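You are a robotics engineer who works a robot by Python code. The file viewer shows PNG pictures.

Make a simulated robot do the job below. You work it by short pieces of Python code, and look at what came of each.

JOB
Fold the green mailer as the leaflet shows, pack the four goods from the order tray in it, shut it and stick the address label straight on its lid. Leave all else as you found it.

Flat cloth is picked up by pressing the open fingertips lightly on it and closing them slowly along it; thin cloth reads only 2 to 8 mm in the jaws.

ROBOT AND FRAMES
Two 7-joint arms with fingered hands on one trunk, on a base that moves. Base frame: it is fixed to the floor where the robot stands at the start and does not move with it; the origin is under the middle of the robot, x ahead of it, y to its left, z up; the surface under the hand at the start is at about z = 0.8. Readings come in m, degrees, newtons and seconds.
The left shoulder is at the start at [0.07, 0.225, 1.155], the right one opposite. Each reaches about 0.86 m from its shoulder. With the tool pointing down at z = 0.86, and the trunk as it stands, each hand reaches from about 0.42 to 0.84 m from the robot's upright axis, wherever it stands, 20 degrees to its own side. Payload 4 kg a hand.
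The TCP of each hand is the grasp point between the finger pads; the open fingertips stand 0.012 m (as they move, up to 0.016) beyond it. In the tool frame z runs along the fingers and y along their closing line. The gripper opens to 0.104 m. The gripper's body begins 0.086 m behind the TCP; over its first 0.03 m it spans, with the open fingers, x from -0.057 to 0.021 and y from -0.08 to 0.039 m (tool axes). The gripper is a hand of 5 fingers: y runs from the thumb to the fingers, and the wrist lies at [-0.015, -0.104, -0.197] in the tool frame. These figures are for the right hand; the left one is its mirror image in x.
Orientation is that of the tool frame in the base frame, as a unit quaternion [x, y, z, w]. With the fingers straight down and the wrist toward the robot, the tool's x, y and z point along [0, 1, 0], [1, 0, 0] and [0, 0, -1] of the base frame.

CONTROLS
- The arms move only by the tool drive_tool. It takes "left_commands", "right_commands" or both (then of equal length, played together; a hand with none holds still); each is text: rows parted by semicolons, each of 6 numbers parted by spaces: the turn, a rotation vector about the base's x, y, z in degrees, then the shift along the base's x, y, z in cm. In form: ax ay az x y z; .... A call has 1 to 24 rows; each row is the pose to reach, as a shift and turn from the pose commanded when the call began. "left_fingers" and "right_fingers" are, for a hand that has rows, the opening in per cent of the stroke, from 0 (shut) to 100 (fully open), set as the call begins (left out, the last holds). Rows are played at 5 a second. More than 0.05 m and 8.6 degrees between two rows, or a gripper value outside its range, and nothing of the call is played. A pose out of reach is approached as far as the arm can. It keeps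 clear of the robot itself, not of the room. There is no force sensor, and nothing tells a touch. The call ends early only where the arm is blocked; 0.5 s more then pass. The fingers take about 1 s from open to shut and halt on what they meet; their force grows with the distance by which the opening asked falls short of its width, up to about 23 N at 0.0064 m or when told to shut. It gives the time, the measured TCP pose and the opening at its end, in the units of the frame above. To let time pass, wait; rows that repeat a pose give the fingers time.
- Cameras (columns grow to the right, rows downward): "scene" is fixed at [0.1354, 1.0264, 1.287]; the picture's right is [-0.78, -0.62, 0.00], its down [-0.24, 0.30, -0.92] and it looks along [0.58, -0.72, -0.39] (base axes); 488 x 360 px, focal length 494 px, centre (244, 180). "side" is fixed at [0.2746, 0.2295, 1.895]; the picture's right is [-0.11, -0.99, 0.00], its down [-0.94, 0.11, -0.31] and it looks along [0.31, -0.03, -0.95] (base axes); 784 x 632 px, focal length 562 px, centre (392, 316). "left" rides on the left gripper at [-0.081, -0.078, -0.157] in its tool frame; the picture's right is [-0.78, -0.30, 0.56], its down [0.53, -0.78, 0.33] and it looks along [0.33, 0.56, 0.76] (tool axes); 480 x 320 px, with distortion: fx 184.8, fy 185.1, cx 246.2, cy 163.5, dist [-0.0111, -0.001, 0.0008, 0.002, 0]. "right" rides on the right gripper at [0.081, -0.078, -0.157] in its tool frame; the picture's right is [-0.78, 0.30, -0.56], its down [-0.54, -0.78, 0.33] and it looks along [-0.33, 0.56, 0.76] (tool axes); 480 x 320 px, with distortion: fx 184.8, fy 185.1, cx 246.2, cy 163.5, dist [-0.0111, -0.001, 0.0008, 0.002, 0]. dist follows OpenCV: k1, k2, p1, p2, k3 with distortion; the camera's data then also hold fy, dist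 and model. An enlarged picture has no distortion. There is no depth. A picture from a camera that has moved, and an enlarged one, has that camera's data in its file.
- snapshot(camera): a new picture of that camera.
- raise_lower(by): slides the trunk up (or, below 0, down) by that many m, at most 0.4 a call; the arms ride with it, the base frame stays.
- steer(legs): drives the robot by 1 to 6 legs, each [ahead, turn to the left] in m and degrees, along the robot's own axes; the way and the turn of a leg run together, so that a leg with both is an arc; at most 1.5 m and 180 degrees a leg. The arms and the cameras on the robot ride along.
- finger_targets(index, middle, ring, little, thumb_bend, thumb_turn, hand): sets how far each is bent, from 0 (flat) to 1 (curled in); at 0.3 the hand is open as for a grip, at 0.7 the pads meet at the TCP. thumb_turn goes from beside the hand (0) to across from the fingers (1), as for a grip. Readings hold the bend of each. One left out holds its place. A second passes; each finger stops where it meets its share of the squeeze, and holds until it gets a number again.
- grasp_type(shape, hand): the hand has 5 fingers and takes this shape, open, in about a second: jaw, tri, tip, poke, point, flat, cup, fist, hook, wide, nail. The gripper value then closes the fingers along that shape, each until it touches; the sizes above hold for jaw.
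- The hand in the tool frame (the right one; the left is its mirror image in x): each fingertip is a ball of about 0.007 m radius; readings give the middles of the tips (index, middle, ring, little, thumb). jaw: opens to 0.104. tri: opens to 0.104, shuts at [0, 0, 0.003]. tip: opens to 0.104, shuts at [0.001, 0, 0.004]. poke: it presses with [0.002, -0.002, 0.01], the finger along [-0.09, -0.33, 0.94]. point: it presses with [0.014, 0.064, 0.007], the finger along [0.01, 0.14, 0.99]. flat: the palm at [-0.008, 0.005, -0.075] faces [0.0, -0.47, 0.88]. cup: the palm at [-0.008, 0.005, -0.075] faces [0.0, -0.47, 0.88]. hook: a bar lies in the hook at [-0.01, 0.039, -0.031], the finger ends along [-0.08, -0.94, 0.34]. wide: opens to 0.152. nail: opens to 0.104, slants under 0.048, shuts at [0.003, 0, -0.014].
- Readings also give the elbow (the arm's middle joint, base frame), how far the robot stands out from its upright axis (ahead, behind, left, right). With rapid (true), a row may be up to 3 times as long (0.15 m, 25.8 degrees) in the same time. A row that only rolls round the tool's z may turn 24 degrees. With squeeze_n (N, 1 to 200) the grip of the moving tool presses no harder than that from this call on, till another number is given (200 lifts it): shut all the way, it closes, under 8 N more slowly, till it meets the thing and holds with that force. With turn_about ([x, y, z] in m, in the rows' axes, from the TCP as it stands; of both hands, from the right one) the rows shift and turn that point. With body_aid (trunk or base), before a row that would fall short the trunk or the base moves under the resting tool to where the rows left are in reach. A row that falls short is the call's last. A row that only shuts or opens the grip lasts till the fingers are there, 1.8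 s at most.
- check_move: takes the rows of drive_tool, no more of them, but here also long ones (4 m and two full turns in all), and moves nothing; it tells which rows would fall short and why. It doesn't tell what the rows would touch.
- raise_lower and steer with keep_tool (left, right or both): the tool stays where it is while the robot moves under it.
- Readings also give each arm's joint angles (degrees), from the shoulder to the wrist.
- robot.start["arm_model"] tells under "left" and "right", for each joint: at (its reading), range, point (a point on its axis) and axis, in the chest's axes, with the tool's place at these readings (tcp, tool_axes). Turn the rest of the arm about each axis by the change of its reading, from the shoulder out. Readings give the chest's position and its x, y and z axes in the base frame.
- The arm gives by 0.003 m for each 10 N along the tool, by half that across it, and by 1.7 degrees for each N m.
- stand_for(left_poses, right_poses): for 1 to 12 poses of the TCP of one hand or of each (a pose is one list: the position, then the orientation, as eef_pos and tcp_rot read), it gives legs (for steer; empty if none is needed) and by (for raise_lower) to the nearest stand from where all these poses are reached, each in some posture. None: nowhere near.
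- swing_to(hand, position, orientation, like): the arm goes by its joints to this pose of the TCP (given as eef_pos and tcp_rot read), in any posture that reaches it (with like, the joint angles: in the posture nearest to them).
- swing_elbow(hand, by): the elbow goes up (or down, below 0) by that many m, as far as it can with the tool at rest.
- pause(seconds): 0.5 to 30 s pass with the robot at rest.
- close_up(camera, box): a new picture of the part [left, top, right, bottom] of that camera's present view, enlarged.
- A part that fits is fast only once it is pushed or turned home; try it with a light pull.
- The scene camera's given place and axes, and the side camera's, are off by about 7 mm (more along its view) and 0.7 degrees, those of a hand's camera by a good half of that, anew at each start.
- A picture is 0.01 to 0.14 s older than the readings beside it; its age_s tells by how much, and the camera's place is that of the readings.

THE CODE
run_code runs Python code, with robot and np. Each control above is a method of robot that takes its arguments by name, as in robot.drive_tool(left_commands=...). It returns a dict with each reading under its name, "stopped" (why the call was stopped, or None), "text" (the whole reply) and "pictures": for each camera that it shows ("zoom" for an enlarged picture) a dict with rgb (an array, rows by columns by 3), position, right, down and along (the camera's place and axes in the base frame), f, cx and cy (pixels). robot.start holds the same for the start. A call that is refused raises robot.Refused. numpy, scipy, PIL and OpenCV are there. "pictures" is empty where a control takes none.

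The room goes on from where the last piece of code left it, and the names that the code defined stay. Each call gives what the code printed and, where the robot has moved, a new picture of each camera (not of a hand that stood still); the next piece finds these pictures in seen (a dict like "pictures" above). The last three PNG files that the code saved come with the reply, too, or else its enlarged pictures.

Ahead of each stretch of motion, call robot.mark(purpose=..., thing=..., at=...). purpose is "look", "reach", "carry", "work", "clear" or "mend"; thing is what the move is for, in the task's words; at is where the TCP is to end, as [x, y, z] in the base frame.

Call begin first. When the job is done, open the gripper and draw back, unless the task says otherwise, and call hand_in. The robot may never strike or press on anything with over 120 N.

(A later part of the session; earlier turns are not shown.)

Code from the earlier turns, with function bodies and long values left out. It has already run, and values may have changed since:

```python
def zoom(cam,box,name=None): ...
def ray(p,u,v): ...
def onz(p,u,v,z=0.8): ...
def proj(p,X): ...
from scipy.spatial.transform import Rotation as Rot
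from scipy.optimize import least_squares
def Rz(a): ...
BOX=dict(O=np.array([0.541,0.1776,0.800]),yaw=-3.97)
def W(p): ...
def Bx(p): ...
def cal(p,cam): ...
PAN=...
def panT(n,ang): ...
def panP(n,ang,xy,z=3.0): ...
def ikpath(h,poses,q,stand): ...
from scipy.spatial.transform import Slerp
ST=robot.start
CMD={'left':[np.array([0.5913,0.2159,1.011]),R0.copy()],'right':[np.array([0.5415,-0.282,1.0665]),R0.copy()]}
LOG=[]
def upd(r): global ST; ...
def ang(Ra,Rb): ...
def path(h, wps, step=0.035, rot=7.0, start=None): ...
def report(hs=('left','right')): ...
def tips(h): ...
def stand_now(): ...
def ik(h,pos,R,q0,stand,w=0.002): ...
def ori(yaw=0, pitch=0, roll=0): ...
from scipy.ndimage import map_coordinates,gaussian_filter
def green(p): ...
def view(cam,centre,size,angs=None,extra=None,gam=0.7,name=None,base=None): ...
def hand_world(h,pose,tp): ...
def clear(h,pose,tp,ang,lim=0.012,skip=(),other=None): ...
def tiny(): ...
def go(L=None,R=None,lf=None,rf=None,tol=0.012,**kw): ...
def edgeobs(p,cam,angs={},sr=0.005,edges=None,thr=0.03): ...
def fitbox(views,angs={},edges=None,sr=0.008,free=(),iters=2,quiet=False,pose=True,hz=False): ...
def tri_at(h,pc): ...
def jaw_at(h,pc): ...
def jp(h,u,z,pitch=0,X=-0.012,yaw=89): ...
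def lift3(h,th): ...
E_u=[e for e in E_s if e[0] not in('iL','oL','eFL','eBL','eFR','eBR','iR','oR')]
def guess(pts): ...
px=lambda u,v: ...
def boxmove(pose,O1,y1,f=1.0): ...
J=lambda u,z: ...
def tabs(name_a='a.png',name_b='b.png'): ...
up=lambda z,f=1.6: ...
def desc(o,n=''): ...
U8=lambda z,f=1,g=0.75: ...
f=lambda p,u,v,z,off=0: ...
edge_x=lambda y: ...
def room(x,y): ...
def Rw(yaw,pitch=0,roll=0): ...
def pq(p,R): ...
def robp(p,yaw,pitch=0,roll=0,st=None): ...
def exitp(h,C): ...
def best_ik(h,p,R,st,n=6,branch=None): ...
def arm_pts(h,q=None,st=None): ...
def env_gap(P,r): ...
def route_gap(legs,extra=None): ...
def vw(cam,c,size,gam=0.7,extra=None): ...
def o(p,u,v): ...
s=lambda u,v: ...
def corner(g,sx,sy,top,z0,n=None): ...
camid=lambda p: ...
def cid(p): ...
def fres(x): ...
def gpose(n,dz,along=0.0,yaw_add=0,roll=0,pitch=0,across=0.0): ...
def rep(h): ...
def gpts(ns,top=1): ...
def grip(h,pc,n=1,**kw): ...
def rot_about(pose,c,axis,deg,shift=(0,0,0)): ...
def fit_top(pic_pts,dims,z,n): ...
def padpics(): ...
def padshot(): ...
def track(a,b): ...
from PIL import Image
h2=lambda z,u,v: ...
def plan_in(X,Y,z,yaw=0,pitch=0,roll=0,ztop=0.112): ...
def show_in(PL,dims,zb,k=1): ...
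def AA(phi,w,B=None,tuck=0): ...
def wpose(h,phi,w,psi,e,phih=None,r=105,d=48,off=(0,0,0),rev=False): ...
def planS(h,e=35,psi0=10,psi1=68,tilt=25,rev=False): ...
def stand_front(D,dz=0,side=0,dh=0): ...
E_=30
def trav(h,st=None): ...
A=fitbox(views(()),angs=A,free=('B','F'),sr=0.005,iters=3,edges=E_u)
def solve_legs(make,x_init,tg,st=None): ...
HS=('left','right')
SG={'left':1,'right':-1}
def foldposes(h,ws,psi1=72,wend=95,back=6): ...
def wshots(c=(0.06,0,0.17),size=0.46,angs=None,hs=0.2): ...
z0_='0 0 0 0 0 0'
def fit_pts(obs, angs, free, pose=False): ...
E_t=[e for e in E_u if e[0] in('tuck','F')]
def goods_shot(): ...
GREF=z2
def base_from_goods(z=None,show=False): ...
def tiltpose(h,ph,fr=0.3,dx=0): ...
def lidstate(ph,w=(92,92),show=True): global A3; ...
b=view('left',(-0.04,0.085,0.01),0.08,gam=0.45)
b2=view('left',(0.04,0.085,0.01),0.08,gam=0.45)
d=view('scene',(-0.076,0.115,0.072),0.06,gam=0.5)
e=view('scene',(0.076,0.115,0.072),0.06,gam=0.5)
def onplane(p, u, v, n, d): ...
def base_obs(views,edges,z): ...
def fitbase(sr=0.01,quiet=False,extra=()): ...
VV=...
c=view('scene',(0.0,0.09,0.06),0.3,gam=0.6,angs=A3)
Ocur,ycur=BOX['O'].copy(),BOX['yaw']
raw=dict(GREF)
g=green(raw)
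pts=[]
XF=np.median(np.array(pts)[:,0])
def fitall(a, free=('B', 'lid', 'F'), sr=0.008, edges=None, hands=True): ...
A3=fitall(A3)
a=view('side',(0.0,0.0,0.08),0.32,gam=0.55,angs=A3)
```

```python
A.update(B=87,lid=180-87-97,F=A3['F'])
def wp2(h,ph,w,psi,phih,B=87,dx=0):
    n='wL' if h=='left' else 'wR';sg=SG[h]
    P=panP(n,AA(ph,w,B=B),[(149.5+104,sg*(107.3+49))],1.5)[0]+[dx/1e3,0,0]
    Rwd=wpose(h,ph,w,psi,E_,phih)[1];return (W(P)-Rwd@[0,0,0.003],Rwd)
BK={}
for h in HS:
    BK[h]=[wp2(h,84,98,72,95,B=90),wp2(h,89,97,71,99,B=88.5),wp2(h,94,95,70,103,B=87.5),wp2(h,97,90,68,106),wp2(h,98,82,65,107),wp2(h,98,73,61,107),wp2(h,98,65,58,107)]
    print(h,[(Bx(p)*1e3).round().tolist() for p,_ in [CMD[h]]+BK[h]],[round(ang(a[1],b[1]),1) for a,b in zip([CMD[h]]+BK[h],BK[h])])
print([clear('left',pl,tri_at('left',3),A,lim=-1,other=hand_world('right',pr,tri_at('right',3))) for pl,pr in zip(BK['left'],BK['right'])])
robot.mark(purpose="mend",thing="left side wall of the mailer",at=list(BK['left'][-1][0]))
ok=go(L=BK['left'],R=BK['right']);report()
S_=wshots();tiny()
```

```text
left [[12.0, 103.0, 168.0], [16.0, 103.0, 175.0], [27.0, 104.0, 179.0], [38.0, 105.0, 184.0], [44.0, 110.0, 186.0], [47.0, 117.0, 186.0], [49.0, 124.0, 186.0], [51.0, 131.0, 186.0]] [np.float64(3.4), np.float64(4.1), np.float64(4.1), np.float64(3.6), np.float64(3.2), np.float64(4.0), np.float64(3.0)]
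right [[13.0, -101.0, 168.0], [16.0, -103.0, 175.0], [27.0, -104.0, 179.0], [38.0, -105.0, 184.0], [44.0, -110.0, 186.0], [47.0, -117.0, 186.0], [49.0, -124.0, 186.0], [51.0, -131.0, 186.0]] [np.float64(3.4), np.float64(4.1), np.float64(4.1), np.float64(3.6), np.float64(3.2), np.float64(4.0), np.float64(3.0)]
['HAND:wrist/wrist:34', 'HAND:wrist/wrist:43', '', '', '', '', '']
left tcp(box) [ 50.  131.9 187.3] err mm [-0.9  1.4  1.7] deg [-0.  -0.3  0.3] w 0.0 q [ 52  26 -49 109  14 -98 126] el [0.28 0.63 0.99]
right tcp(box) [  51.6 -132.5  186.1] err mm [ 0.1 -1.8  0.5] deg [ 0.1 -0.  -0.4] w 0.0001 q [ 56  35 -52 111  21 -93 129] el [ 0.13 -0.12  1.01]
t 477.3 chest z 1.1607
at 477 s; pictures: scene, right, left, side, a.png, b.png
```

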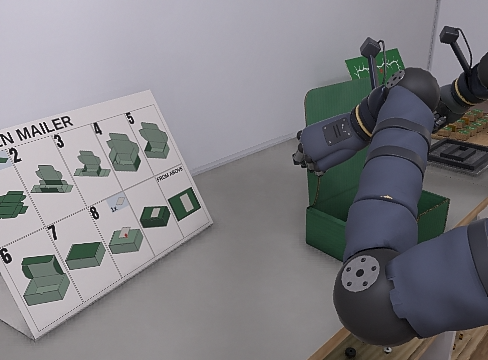

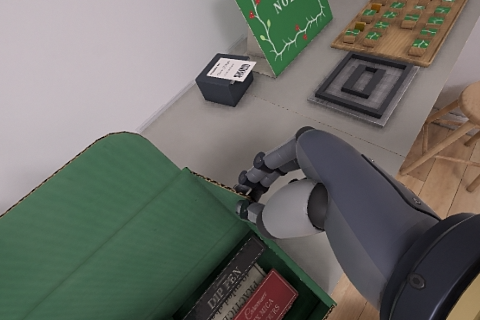

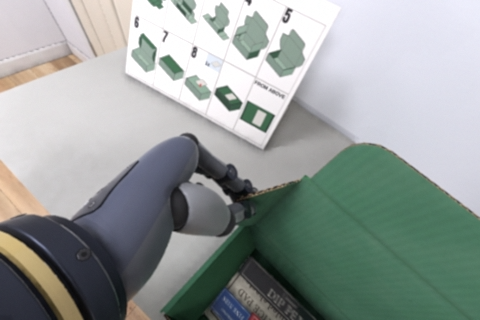

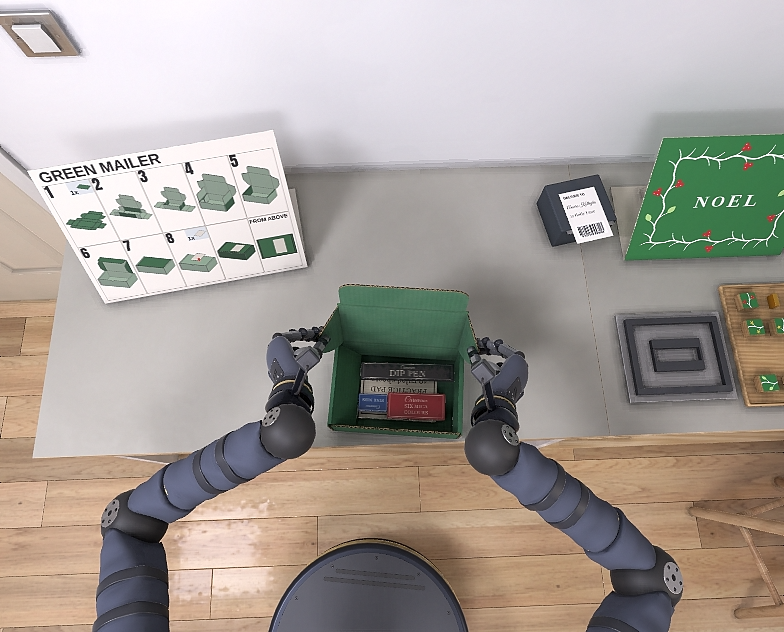

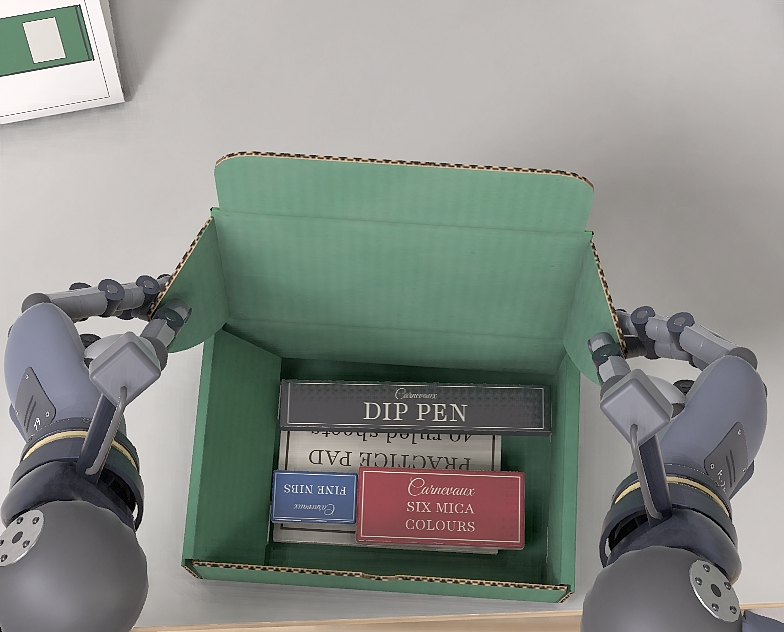

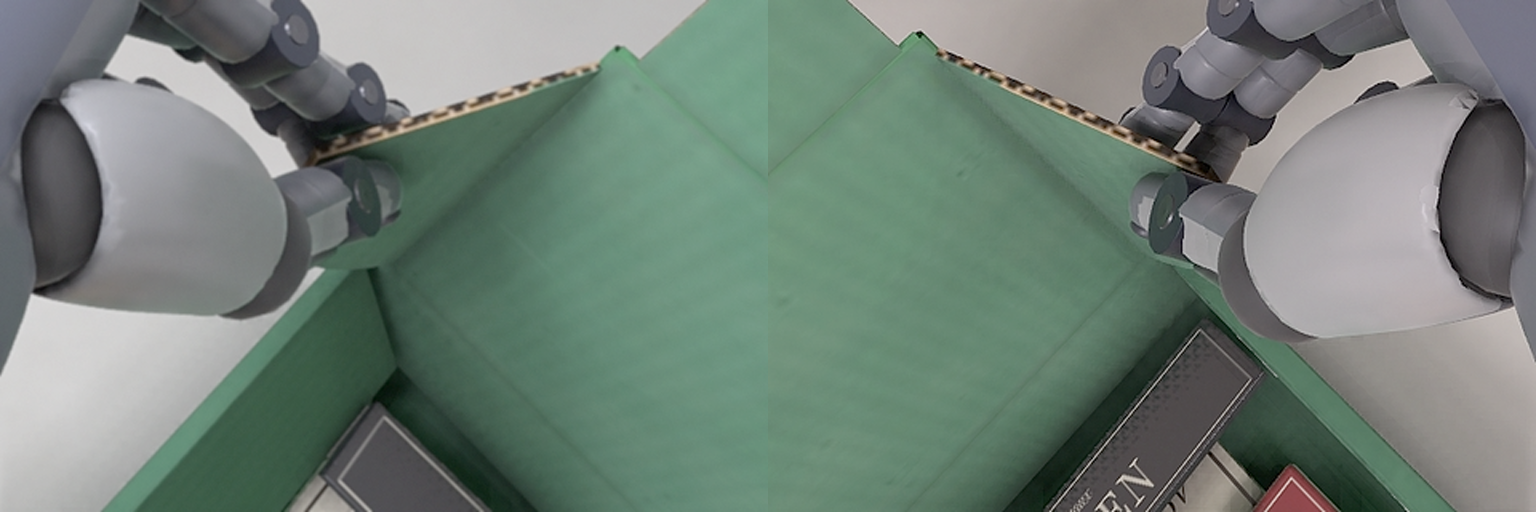

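```python
O_s=np.array([0.4691,0.2103,0.8005]);Rs=Rz(-10.05)
for l in LOG:
    if 262<l.get('clock',0)<312 and 'left_eef_pos' in l:
        R=Rs.T@Rot.from_quat(l['left_tcp_rot']).as_matrix();p=(np.array(l['left_eef_pos'])-O_s)@Rs;t=(p+np.array(l['left_fingertips'])@R.T)*1e3
        print(l['clock'],l.get('left_shape'),(p*1e3).round(1),'z',R[:,2].round(2),'y',R[:,1].round(2),'w',l['left_width'],'tipsY',t[:,1].round(),'tipsz',t[:,2].round(),l.get('left_bend'))
A3=AA(97,62,B=87);A3.update(wL=60,wR=68)
A3=fitall(A3,free=('lid','F','wL','wR'),edges=E_u)
st=stand_now()
for yaw,pit,rol in ((90,0,-25),(80,0,-25),(90,0,0)):
    pose=(W((-0.02,0.114,0.02)),ori(yaw,pit,rol));q,e,el,mg=ik('left',*pose,ST['left_joint angles'],st);print(yaw,rol,pose[1][:,2].round(2),q.round(),round(e,4),round(mg))
for X in (-0.035,):
    q,e,el,mg=best_ik('left',*jp('left',116,18,X=X),st,n=3,branch=-1);print('jp',q.round(),e,mg,el)
```

```text
265.8 jaw [-71.4  23.3  14.3] z [ 0.01 -0.   -1.  ] y [ 0.12 -0.99  0.  ] w 0.08 tipsY [-25. -23. -22. -20.  66.] tipsz [11. 11. 15. 30. 10.] [0.38, 0.39, 0.38, 0.38, 0.4, 0.99]
267.9 jaw [-72.   25.4  13.6] z [ 0.01 -0.01 -1.  ] y [ 0.12 -0.99  0.01] w 0.0611 tipsY [-12. -10.  -8.  -8.  64.] tipsz [10. 10. 14. 26. 10.] [0.47, 0.47, 0.47, 0.47, 0.46, 1.0]
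270.9 jaw [-86.8 116.7 103.3] z [-0.01 -0.   -1.  ] y [ 0.08 -1.    0.  ] w 0.0591 tipsY [ 80.  82.  82.  81. 154.] tipsz [ 99.  99. 103. 115. 100.] [0.47, 0.47, 0.47, 0.47, 0.47, 1.0]
278.6 jaw [-86.7 116.8 103. ] z [-0.01 -0.   -1.  ] y [ 0.08 -1.    0.  ] w 0.0591 tipsY [ 80.  82.  82.  81. 154.] tipsz [ 99.  99. 103. 115.  99.] [0.47, 0.47, 0.47, 0.47, 0.47, 1.0]
279.7 jaw [-87.3 117.1 103. ] z [-0.01 -0.   -1.  ] y [ 0.08 -1.    0.  ] w 0.0591 tipsY [ 80.  82.  82.  82. 154.] tipsz [ 99.  99. 103. 115.  99.] [0.47, 0.47, 0.47, 0.47, 0.47, 1.0]
285.0 jaw [-88.  116.9 105.8] z [-0. -0. -1.] y [ 0.08 -1.    0.  ] w 0.0591 tipsY [ 80.  82.  82.  82. 154.] tipsz [102. 102. 106. 118. 102.] [0.47, 0.47, 0.47, 0.47, 0.47, 1.0]
285.9 jaw [-87.7 116.5 103.9] z [-0.01 -0.   -1.  ] y [ 0.08 -1.    0.  ] w 0.0591 tipsY [ 79.  81.  81.  81. 153.] tipsz [100. 100. 104. 116. 100.] [0.47, 0.47, 0.47, 0.47, 0.47, 1.0]
297.9 jaw [-28.4 100.4 101. ] z [-0.01 -0.   -1.  ] y [ 0.1  -0.99  0.  ] w 0.0523 tipsY [ 67.  69.  69.  69. 134.] tipsz [ 97.  97. 101. 113.  98.] [0.5, 0.5, 0.5, 0.5, 0.5, 1.0]
299.3 jaw [ -7.8 100.7  38.1] z [-0. -0. -1.] y [ 0.02 -1.    0.  ] w 0.0528 tipsY [ 67.  68.  67.  65. 135.] tipsz [35. 34. 38. 51. 35.] [0.5, 0.5, 0.5, 0.5, 0.5, 1.0]
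300.2 jaw [ -9.1 112.2  27.8] z [-0. -0. -1.] y [ 0.02 -1.    0.  ] w 0.0345 tipsY [ 89.  89.  90.  88. 133.] tipsz [25. 25. 29. 39. 26.] [0.58, 0.57, 0.58, 0.58, 0.58, 1.0]
301.3 jaw [-10.3 118.5  19.8] z [-0. -0. -1.] y [ 0.02 -1.    0.  ] w 0.0171 tipsY [106. 105.  99. 106. 127.] tipsz [16. 17. 21. 32. 20.] [0.68, 0.66, 0.61, 0.67, 0.65, 1.0]
302.5 jaw [ -9.7 117.8  19.2] z [ 0.01 -0.01 -1.  ] y [ 0.02 -1.    0.01] w 0.0131 tipsY [106. 106. 104. 106. 125.] tipsz [16. 17. 20. 31. 19.] [0.69, 0.67, 0.65, 0.68, 0.66, 1.0]
303.7 jaw [ -9.6 117.6  19.1] z [ 0.   -0.01 -1.  ] y [ 0.02 -1.    0.01] w 0.013 tipsY [106. 106. 106. 107. 125.] tipsz [16. 17. 20. 32. 19.] [0.69, 0.68, 0.67, 0.68, 0.66, 1.0]
305.0 jaw [ -9.5 117.6  19.1] z [ 0.   -0.01 -1.  ] y [ 0.02 -1.    0.01] w 0.0131 tipsY [107. 106. 105. 106. 126.] tipsz [16. 16. 19. 32. 18.] [0.69, 0.68, 0.67, 0.68, 0.66, 1.0]
306.3 fingers [-12.3 119.   12.8] z [ 0. -0. -1.] y [ 0.02 -1.    0.  ] w 0.0193 tipsY [ 93.  96.  93.  94. 127.] tipsz [10. 10. 14. 25. 12.] [0.56, 0.58, 0.57, 0.58, 0.65, 1.0]
310.6 jaw [-125.6  166.6  182. ] z [ 0.18 -0.01 -0.98] y [ 0.98 -0.05  0.18] w 0.0468 tipsY [159. 176. 192. 208. 168.] tipsz [183. 184. 187. 199. 174.] [0.52, 0.52, 0.52, 0.52, 0.52, 1.0]
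box [0.4646 0.2033 0.8005] -9.98 14 [26, 26, 24, 25, 15, 15, 14] med 0.21 {'lid': -5.6, 'F': 93.5, 'wL': 60.3, 'wR': 70.5} phi 98.6
90 -25 [ 0.42 -0.07 -0.91] [  68.   13.  -92.   88.   39. -115.  172.] 0.0 0
80 -25 [ 0.4  -0.14 -0.91] [  60.   16.  -83.   94.   24. -115.  157.] 0.0 0
90 0 [ 0.  0. -1.] [  86.    5. -111.   70.   79. -103.  157.] 0.0 12
jp [ 56.  34. -63.  84.  90. -67. -50.] 4.045429309107226e-06 47.61226134375387 [0.2832 0.6635 1.0105]
at 477 s; pictures: 1769_zoom.png, 1770_zoom.png, 1771_zoom.png
```

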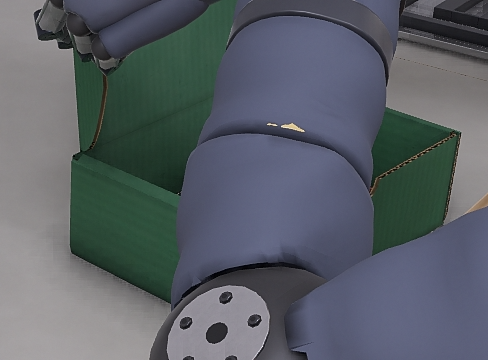

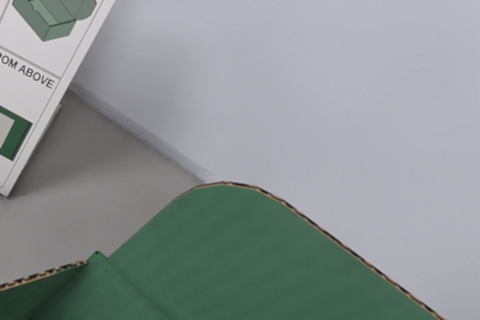

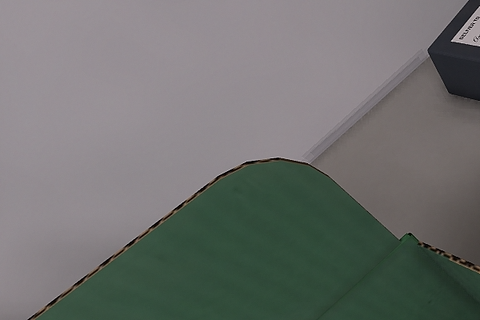

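```python
A.update({k:A3[k] for k in('B','lid','F','wL','wR')})
XW=-0.034
def back(h,d): return (CMD[h][0]-d*CMD[h][1][:,2],CMD[h][1])
def orichain(h,wps,n,start):
    # Bezier in position, piecewise slerp in orientation
    P=np.array([start[0]]+[w[0] for w in wps]);Rs_=[start[1]]+[w[1] for w in wps];from math import comb
    c=np.r_[0,np.cumsum([ang(a,b)+1e-3 for a,b in zip(Rs_,Rs_[1:])])];sl=Slerp(c/c[-1],Rot.from_matrix(Rs_));k=len(P)-1
    u=np.arange(1,n+1)/n;u=u-0.15*np.sin(2*np.pi*u)/(2*np.pi)
    return [(np.array([comb(k,i)*t**i*(1-t)**(k-i) for i in range(k+1)])@P,sl(min(1,t)).as_matrix()) for t in u]
L1=path('left',[(*back('left',0.04),0.014)]);R1=path('right',[(*back('right',0.04),0.014)])
hov=jp('left',99,112,X=XW)
L2=orichain('left',[(W((-0.07,0.17,0.22)),ori(10,5,-25)),(W((-0.085,0.12,0.19)),ori(-45,0,-8)),hov],22,L1[-1])
RV=(W((-0.03,-0.045,0.15)),ori(35,25,0))
R2=orichain('right',[(W((-0.05,-0.15,0.21)),ori(-20,30,20)),RV],22,R1[-1])
for pl,pr in list(zip(L1+L2,R1+R2))[::2]: print((Bx(pl[0])*1e3).round(),clear('left',pl,jaw_at('left',50),A,lim=0.015,other=hand_world('right',pr,tri_at('right',30))),'|',clear('right',pr,tri_at('right',30),A,lim=0.015))
print(max(ang(a[1],b[1]) for a,b in zip(L2,L2[1:])),max(ang(a[1],b[1]) for a,b in zip(R2,R2[1:])))
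for u,z,pc in ((99,70,50),(99,40,50),(111,36,33),(116,20,5)): print(u,z,clear('left',jp('left',u,z,X=XW),jaw_at('left',pc),A,lim=0.015,skip=('iL','oL','sL','eFL','eBL','floor'),other=hand_world('right',RV,tri_at('right',30))))
print(ikpath('left',L2[::4]+[hov],ST['left_joint angles'],st));print(ikpath('right',R2[::4]+[RV],ST['right_joint angles'],st))
```

```text
[ 50. 140. 195.]  | wR/t4:9
[ 35. 152. 213.]  | 
[ 12. 155. 214.]  | 
[ -9. 156. 214.]  | 
[-27. 154. 211.]  | 
[-43. 150. 207.]  | 
[-54. 144. 199.]  | 
[-61. 136. 189.]  | 
[-62. 127. 176.]  | 
[-59. 119. 162.]  | 
[-53. 111. 146.]  | 
[-45. 104. 129.]  | 
[-34.  99. 112.]  | 
8.141197801858604 5.545613826196372
99 70 
99 40 
111 36 
116 20 
[(array([ 64.,  39., -60., 118.,  28., -95., 132.]), np.float64(0.0), array([0.29, 0.69, 1.05]), 20), (array([ 73.,  50., -70., 125.,  39., -81., 115.]), np.float64(0.0), array([0.27, 0.74, 1.1 ]), 19), (array([ 77.,  55., -73., 125.,  51., -68.,  84.]), np.float64(0.0), array([0.26, 0.76, 1.12]), 19), (array([ 76.,  52., -72., 117.,  70., -61.,  42.]), np.float64(0.0), array([0.27, 0.75, 1.11]), 27), (array([ 73.,  45., -70., 105.,  85., -63.,   2.]), np.float64(0.0), array([0.29, 0.71, 1.1 ]), 39), (array([ 70.,  37., -69.,  92.,  95., -68., -34.]), np.float64(0.0), array([0.3 , 0.68, 1.07]), 47), (array([ 70.,  35., -69.,  88.,  97., -70., -42.]), np.float64(0.0), array([0.31, 0.66, 1.07]), 45)]
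[(array([ 61.,  43., -57., 118.,  27., -94., 130.]), np.float64(0.0), array([ 0.11, -0.15,  1.05]), 21), (array([ 61.,  46., -61., 125.,  20., -92., 120.]), np.float64(0.0), array([ 0.1 , -0.16,  1.05]), 19), (array([ 55.,  46., -60., 130.,  10., -89., 102.]), np.float64(0.0), array([ 0.09, -0.16,  1.03]), 14), (array([ 48.,  46., -58., 132.,   5., -79.,  82.]), np.float64(0.0), array([ 0.07, -0.16,  1.01]), 12), (array([ 49.,  49., -58., 129.,  16., -62.,  65.]), np.float64(0.0), array([ 0.06, -0.17,  1.02]), 15), (array([ 52.,  48., -60., 122.,  30., -51.,  45.]), np.float64(0.0), array([ 0.07, -0.16,  1.03]), 22), (array([ 52.,  46., -60., 120.,  35., -50.,  38.]), np.float64(0.0), array([ 0.08, -0.16,  1.02]), 24)]
at 477 s; pictures: none, as the robot has not moved
```

```python
robot.mark(purpose="mend",thing="left side wall of the mailer",at=list(jp('left',116,18,X=XW)[0]))
upd(robot.drive_tool(left_commands=z0_,right_commands=z0_,left_fingers=26,right_fingers=26))
ok=go(L=L1+L2,R=R1+R2)
upd(robot.grasp_type(shape='jaw',hand='left'));report()
A3=fitall(A3,free=('lid','F','wL','wR'),edges=E_u,hands=False)
a=view('side',(0.0,0.0,0.08),0.40,gam=0.6,angs=A3);Image.fromarray(a['im']).save('a.png')
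b=view('right',(-0.0,0.085,0.04),0.2,gam=0.5);c=view('left',(-0.03,0.10,0.05),0.2,gam=0.5);Image.fromarray(np.hstack([up(b),up(c)])).save('b.png');tiny()
```

```text
left tcp(box) [-34.8 100.5 112.1] err mm [-0.5  1.6  0.1] deg [-0.3  0.3  0.2] w 0.1021 q [ 62  32 -57  89  90 -77 -41] el [0.3  0.66 1.04]
right tcp(box) [-31.  -45.3 150.3] err mm [-1.1 -0.1  0.3] deg [-0.1  0.1 -0. ] w 0.0267 q [ 72  51 -84 120  31 -42  55] el [ 0.09 -0.18  1.09]
t 486.5 chest z 1.1609
box [0.4647 0.2036 0.8005] -10.17 14 [34, 26, 22, 6, 0] med 0.14 {'lid': -3.7, 'F': 93.2, 'wL': 60.7, 'wR': 69.0} phi 96.7
at 487 s; pictures: scene, right, left, side, a.png, b.png
```

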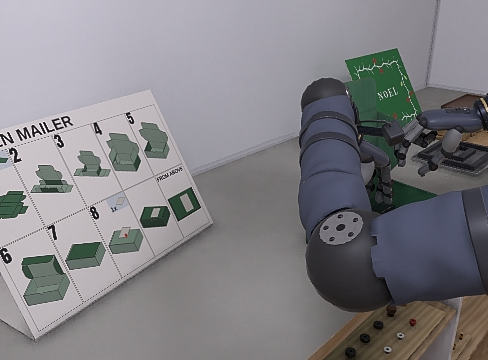

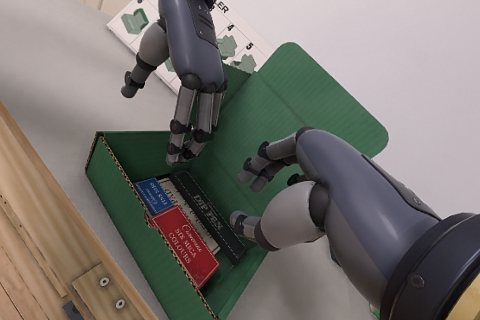

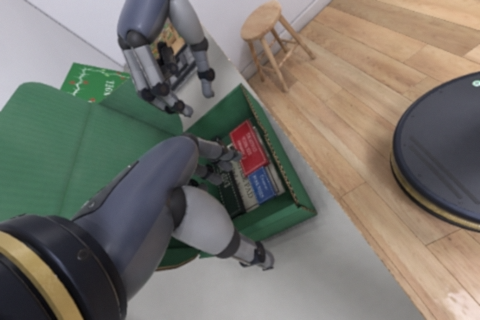

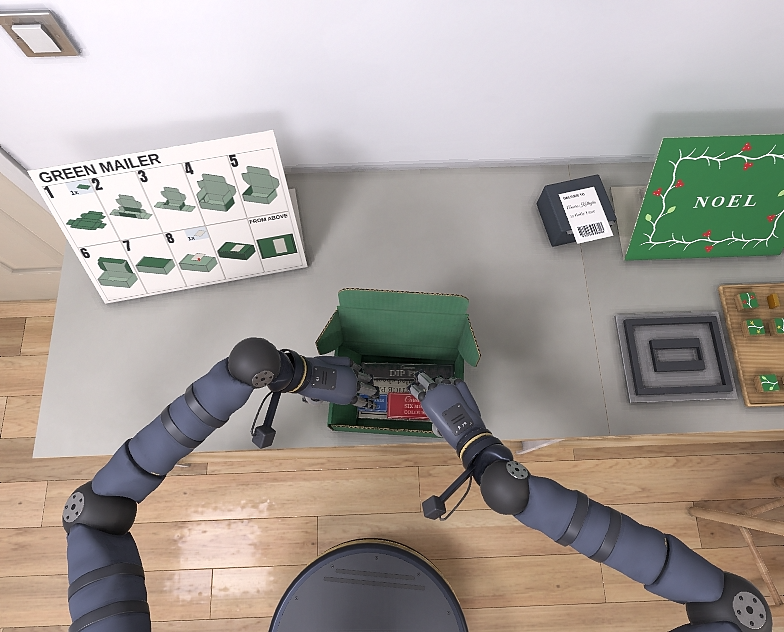

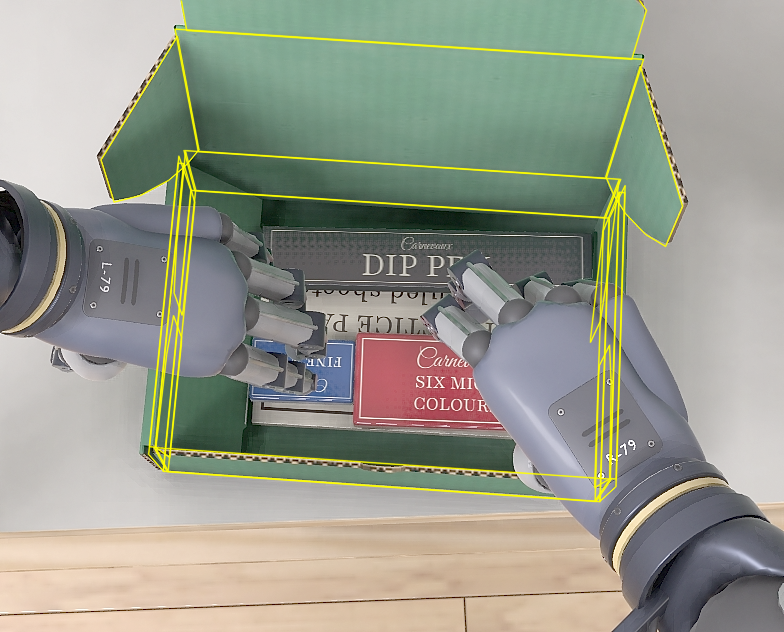

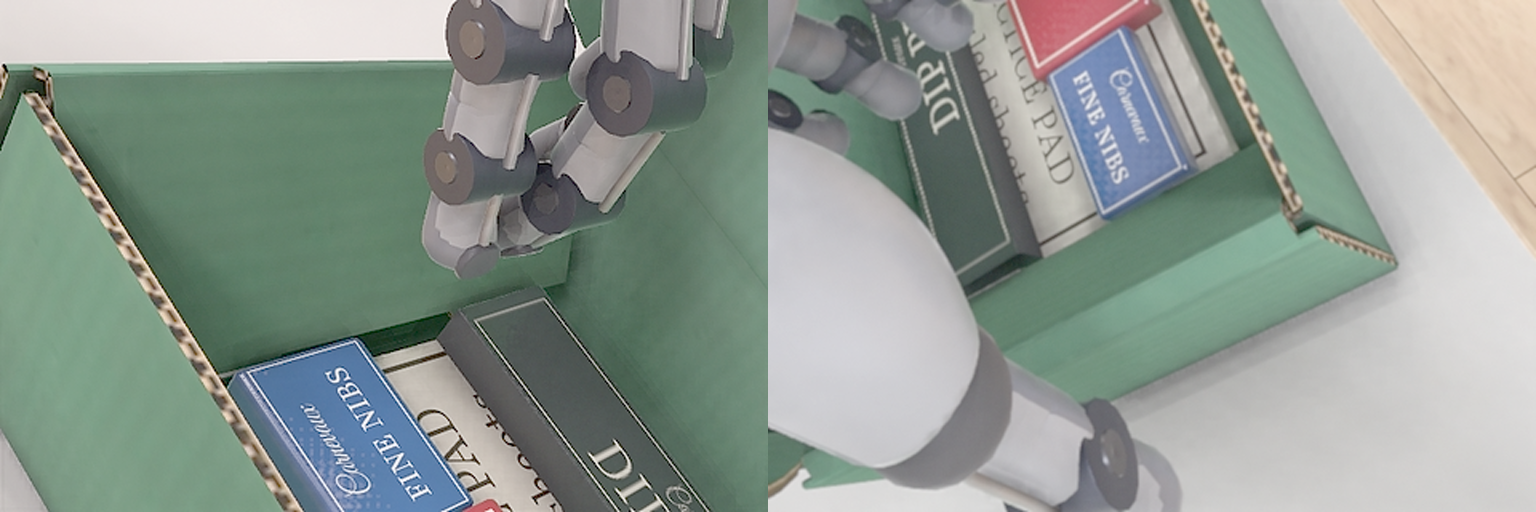

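```python
J=lambda u,z:jp('left',u,z,X=XW)
ok=go(L=path('left',[(*J(100,80),0.03),(*J(100,38),0.022)]),lf=46);print(tips('left'))
ok=go(L=[J(104,37),J(108,35),J(111,32)],lf=23);print(tips('left'));report(('left',))
b=view('right',(-0.01,0.10,0.04),0.2,gam=0.5);c=view('left',(-0.04,0.11,0.04),0.16,gam=0.5);Image.fromarray(np.hstack([up(b),up(c)])).save('b.png');tiny()
a=view('side',(0.0,0.03,0.06),0.30,gam=0.6);Image.fromarray(a['im']).save('a.png')
```

```text
[[-38.4  70.2  37.3]
 [-22.1  68.3  36.7]
 [ -4.6  67.5  40.1]
 [ 10.5  66.3  51.7]
 [-34.  130.   36.9]]
[[-41.4  88.8  29.9]
 [-24.   88.4  31.7]
 [ -6.9  90.1  34.2]
 [  8.2  89.7  45.8]
 [-35.1 129.6  31.2]]
left tcp(box) [-35.3 110.9  34.1] err mm [-1.3  0.2  2.1] deg [-0.1  0.1 -0.2] w 0.0324 q [ 56  33 -60  84  88 -70 -49] el [0.29 0.66 1.01]
t 488.9 chest z 1.1592
at 490 s; pictures: scene, left, side, b.png, a.png
```

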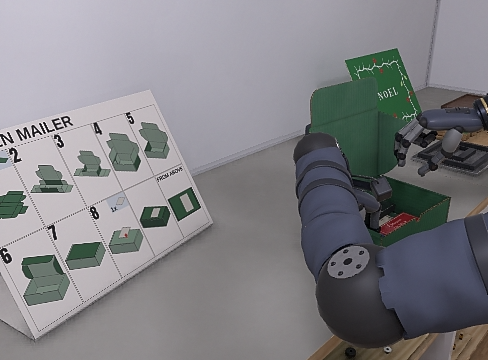

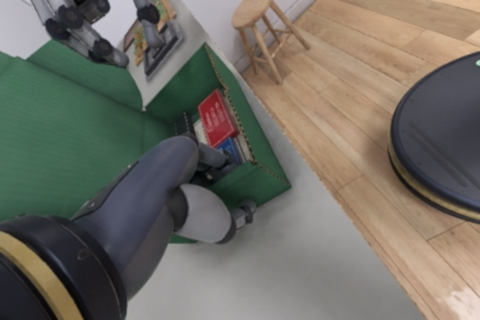

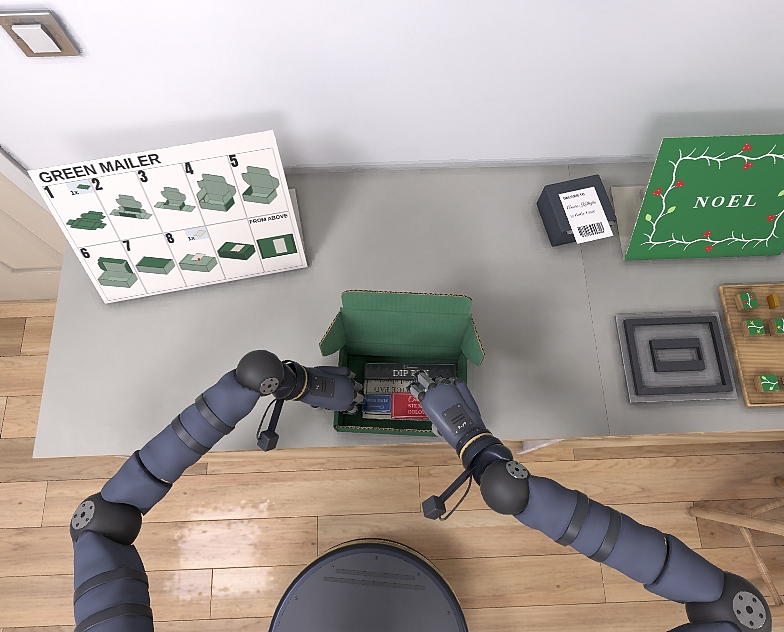

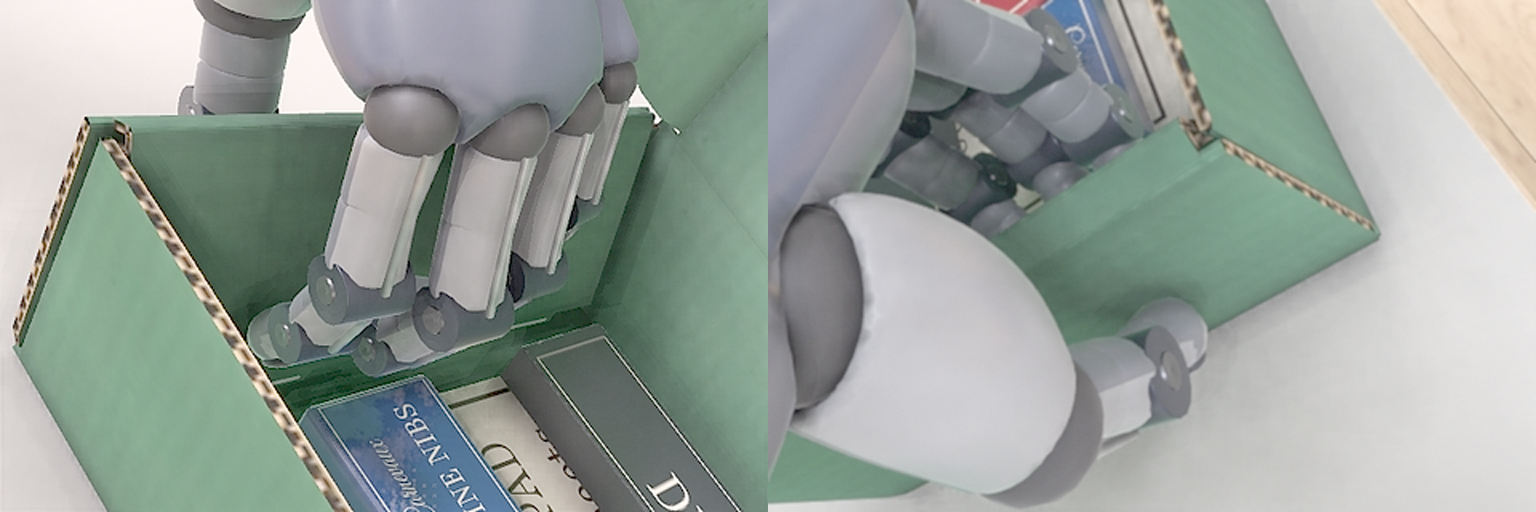

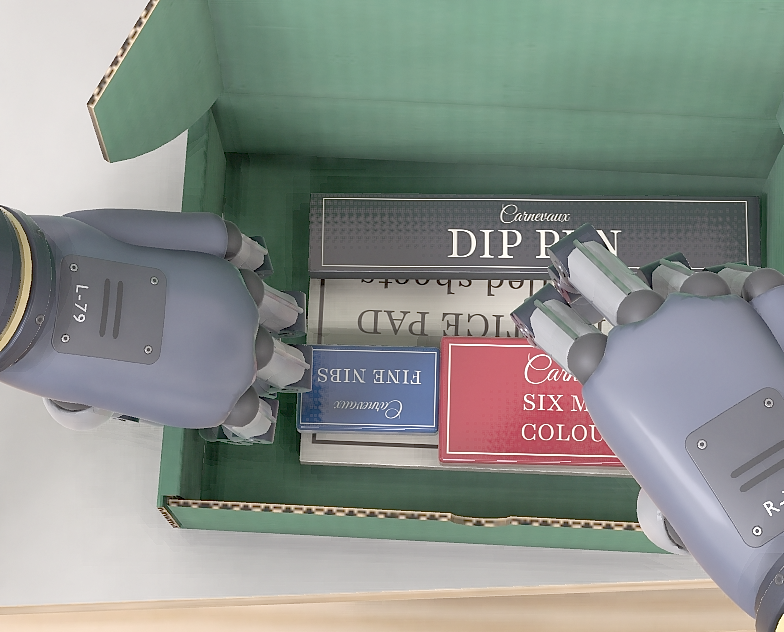

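```python
A3=fitall(A3,free=('lid','F','wL','wR'),edges=E_u,hands=False);A.update({k:A3[k] for k in('lid','F','wL','wR')});print(tips('left'));report(('left',))
```

```text
box [0.4641 0.1963 0.8005] -9.17 12 [34, 28, 24, 19, 21] med 0.27 {'lid': -3.1, 'F': 94.0, 'wL': 60.1, 'wR': 69.4} phi 96.1
[[-40.4  96.9  29.9]
 [-23.   96.1  31.7]
 [ -5.8  97.5  34.2]
 [  9.2  96.9  45.8]
 [-33.4 137.5  31.2]]
left tcp(box) [-34.  118.9  34.1] err mm [-1.3  0.2  2.1] deg [-0.1  0.1 -0.2] w 0.0324 q [ 56  33 -60  84  88 -70 -49] el [0.29 0.66 1.01]
t 488.9 chest z 1.1592
at 490 s; pictures: 1801_zoom.png, 1802_zoom.png, 1803_zoom.png
```

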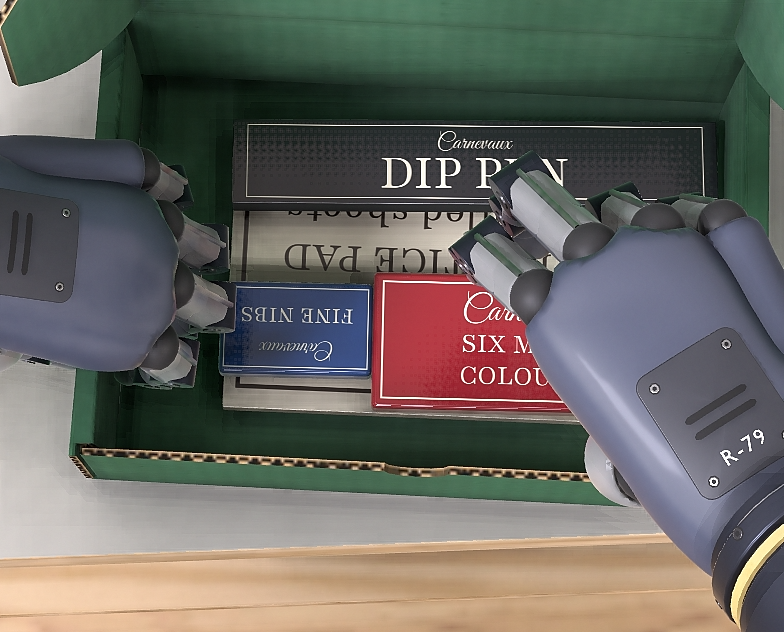

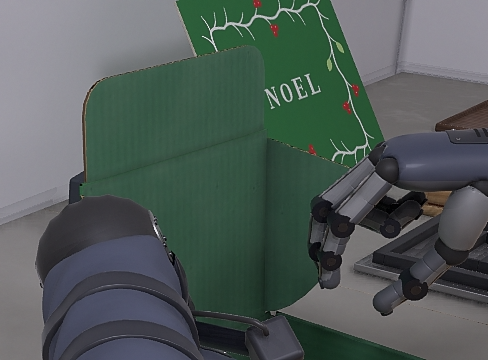

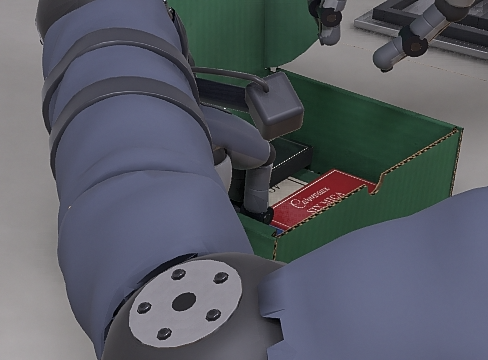

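```python
ok=go(L=[J(118,26),J(117.5,19.5)]);print(tips('left'))
grip('left',0,squeeze_n=200);print(tips('left'),ST['left_width'])
grip('left',0);print(tips('left'),ST['left_width']);report(('left',))
b=view('right',(-0.01,0.10,0.04),0.2,gam=0.5);c=view('left',(-0.05,0.115,0.05),0.12,gam=0.5);Image.fromarray(np.hstack([up(b),up(c)])).save('b.png')
d=view('right',(-0.074,0.115,0.07),0.05,gam=0.5);e=view('right',(0.04,0.11,0.005),0.07,gam=0.45);Image.fromarray(np.hstack([up(d),up(e)])).save('c.png')
a=view('side',(0.0,0.03,0.06),0.30,gam=0.6);Image.fromarray(a['im']).save('a.png')
```

```text
[[-39.2  97.5  17.2]
 [-22.7  97.4  16.4]
 [ -5.4  97.7  20.7]
 [  9.8  97.7  32.4]
 [-34.1 136.   17.5]]
[[-41.3 104.3  14.8]
 [-23.3 102.4  17.8]
 [ -6.4 101.9  19.8]
 [  7.1 103.4  31.1]
 [-34.4 121.1  16.5]] 0.0106
[[-41.9 103.7  15.2]
 [-23.1 102.3  17.6]
 [ -6.3 101.8  19.6]
 [  7.2 103.4  30.8]
 [-35.7 121.6  17.3]] 0.0104
left tcp(box) [-34.9 116.8  18.9] err mm [-1.  -0.6 -0.6] deg [ 0.   0.2 -0.2] w 0.0104 q [ 55  32 -60  84  87 -69 -49] el [0.28 0.66 1.  ]
t 492.5 chest z 1.1592
at 493 s; pictures: scene, left, side, b.png, c.png, a.png
```

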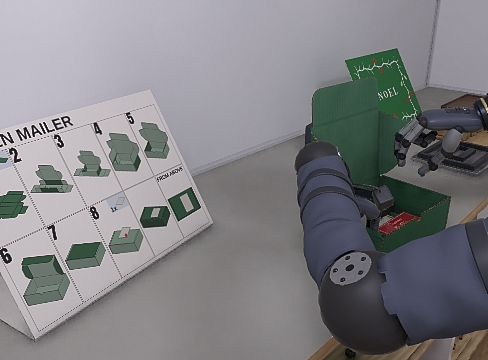

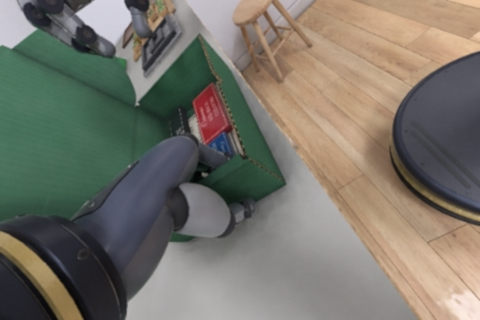

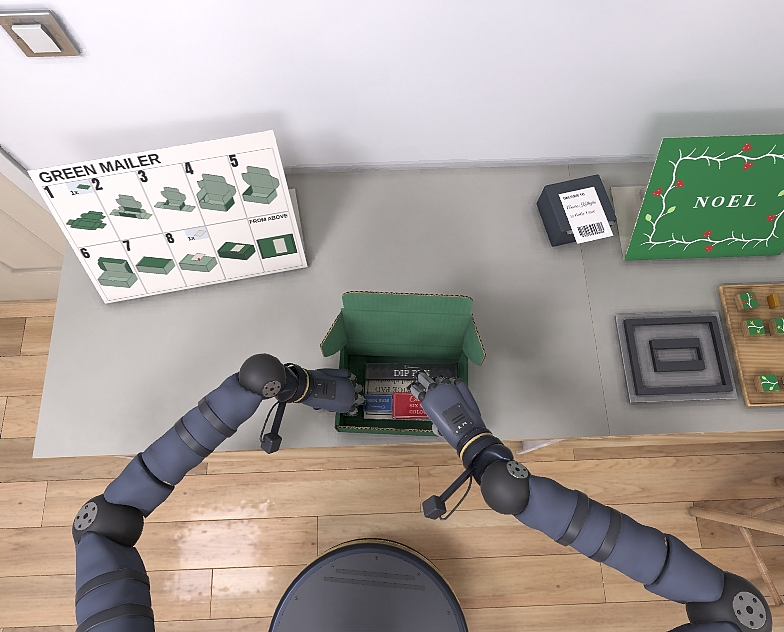

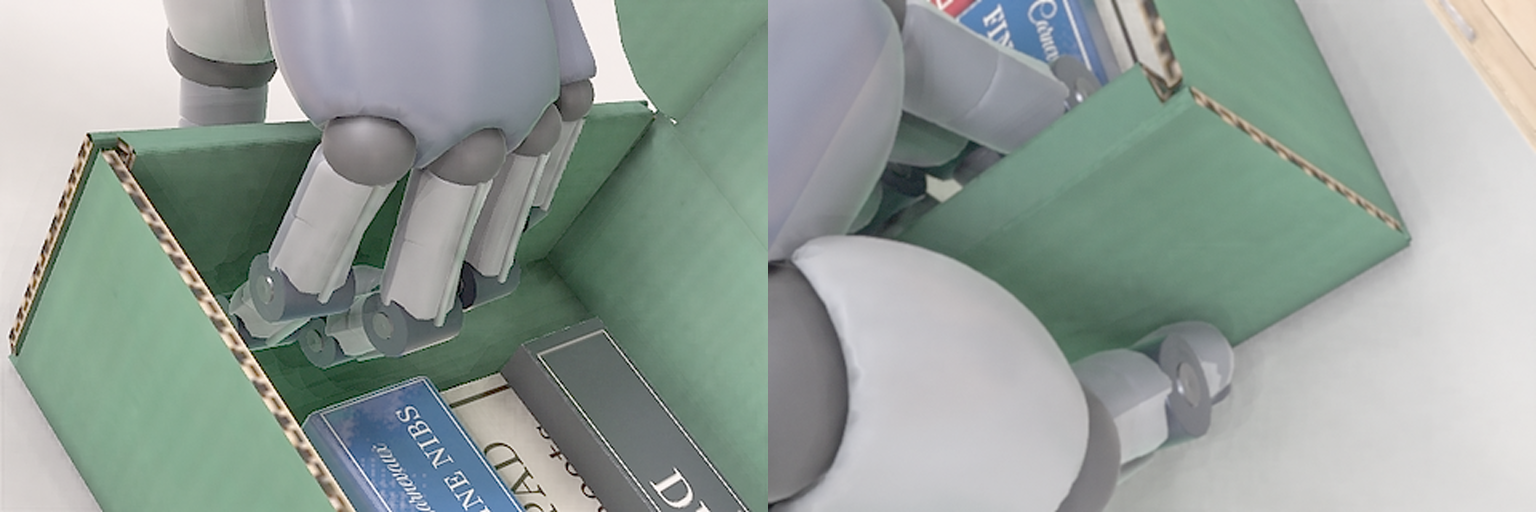

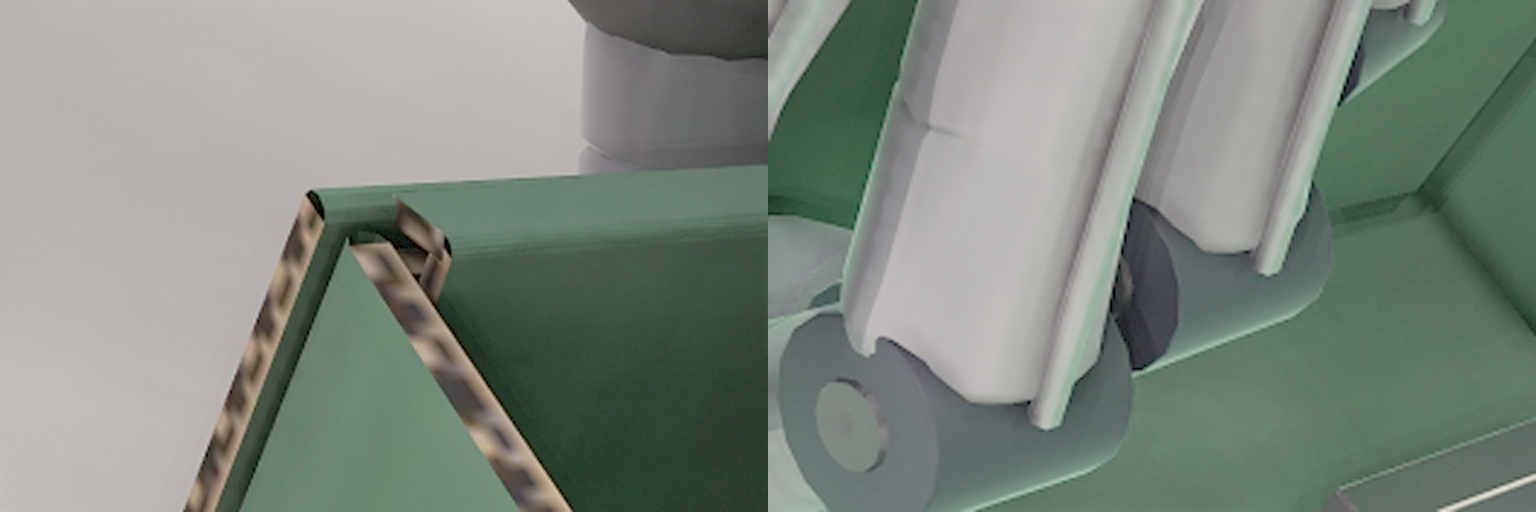

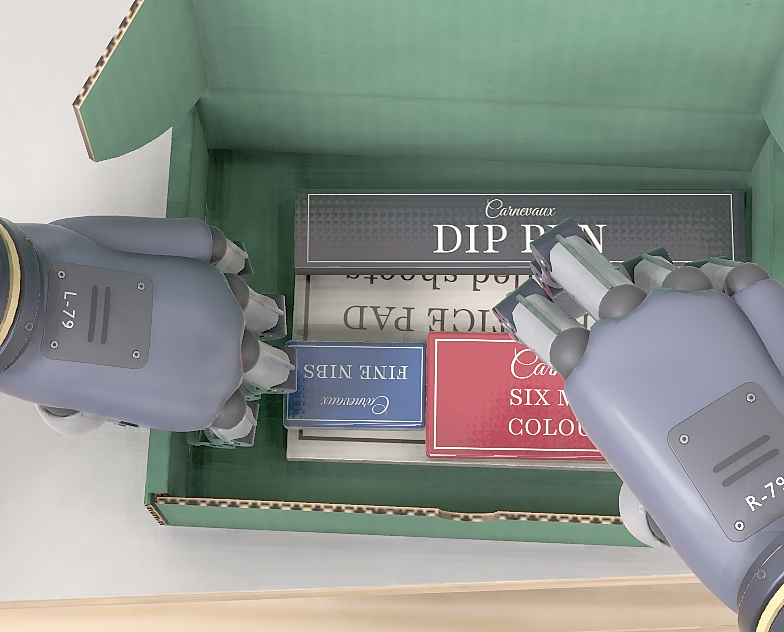

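```python
def spine(): return view('right',(-0.074,0.115,0.072),0.035,gam=0.5)
SP=[spine()]
ok=go(L=[J(117.5,15.5),J(117.5,12)]);print(tips('left'));report(('left',));SP.append(spine())
print(ST['left_bend'])
upd(robot.finger_targets(index=0.58,middle=0.58,ring=0.58,little=0.58,hand='left'));print(tips('left'));report(('left',));SP.append(spine())
Image.fromarray(np.hstack([x['im'] for x in SP])).save('a.png')
b=view('right',(-0.01,0.10,0.04),0.2,gam=0.5);e=view('right',(0.045,0.11,0.005),0.07,gam=0.45);Image.fromarray(np.hstack([up(b),up(e)])).save('b.png');tiny()
```

```text
[[-41.3 103.6  15. ]
 [-23.5 103.7  16.8]
 [ -5.8 101.8  19.6]
 [  7.6 103.4  30.9]
 [-35.2 121.5  17. ]]
left tcp(box) [-34.4 116.8  18.6] err mm [-0.5 -0.7  6.6] deg [-0.4 -0.1 -0.2] w 0.0105 q [ 54  32 -60  84  87 -68 -49] el [0.28 0.66 1.  ]
t 493.2 chest z 1.1607
[0.66, 0.66, 0.65, 0.67, 0.72, 1.0]
[[-42.1  93.1   9.6]
 [-23.9  91.   13.7]
 [ -6.5  92.   14.5]
 [  7.9  90.   26. ]
 [-34.9 123.5  11.3]]
left tcp(box) [-35.3 116.5  13.6] err mm [-1.4 -0.8  1.6] deg [-0.3  0.1 -0.1] w 0.0161 q [ 54  32 -60  84  87 -68 -49] el [0.28 0.66 1.  ]
t 494.5 chest z 1.1613
at 495 s; pictures: scene, left, side, a.png, b.png
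```

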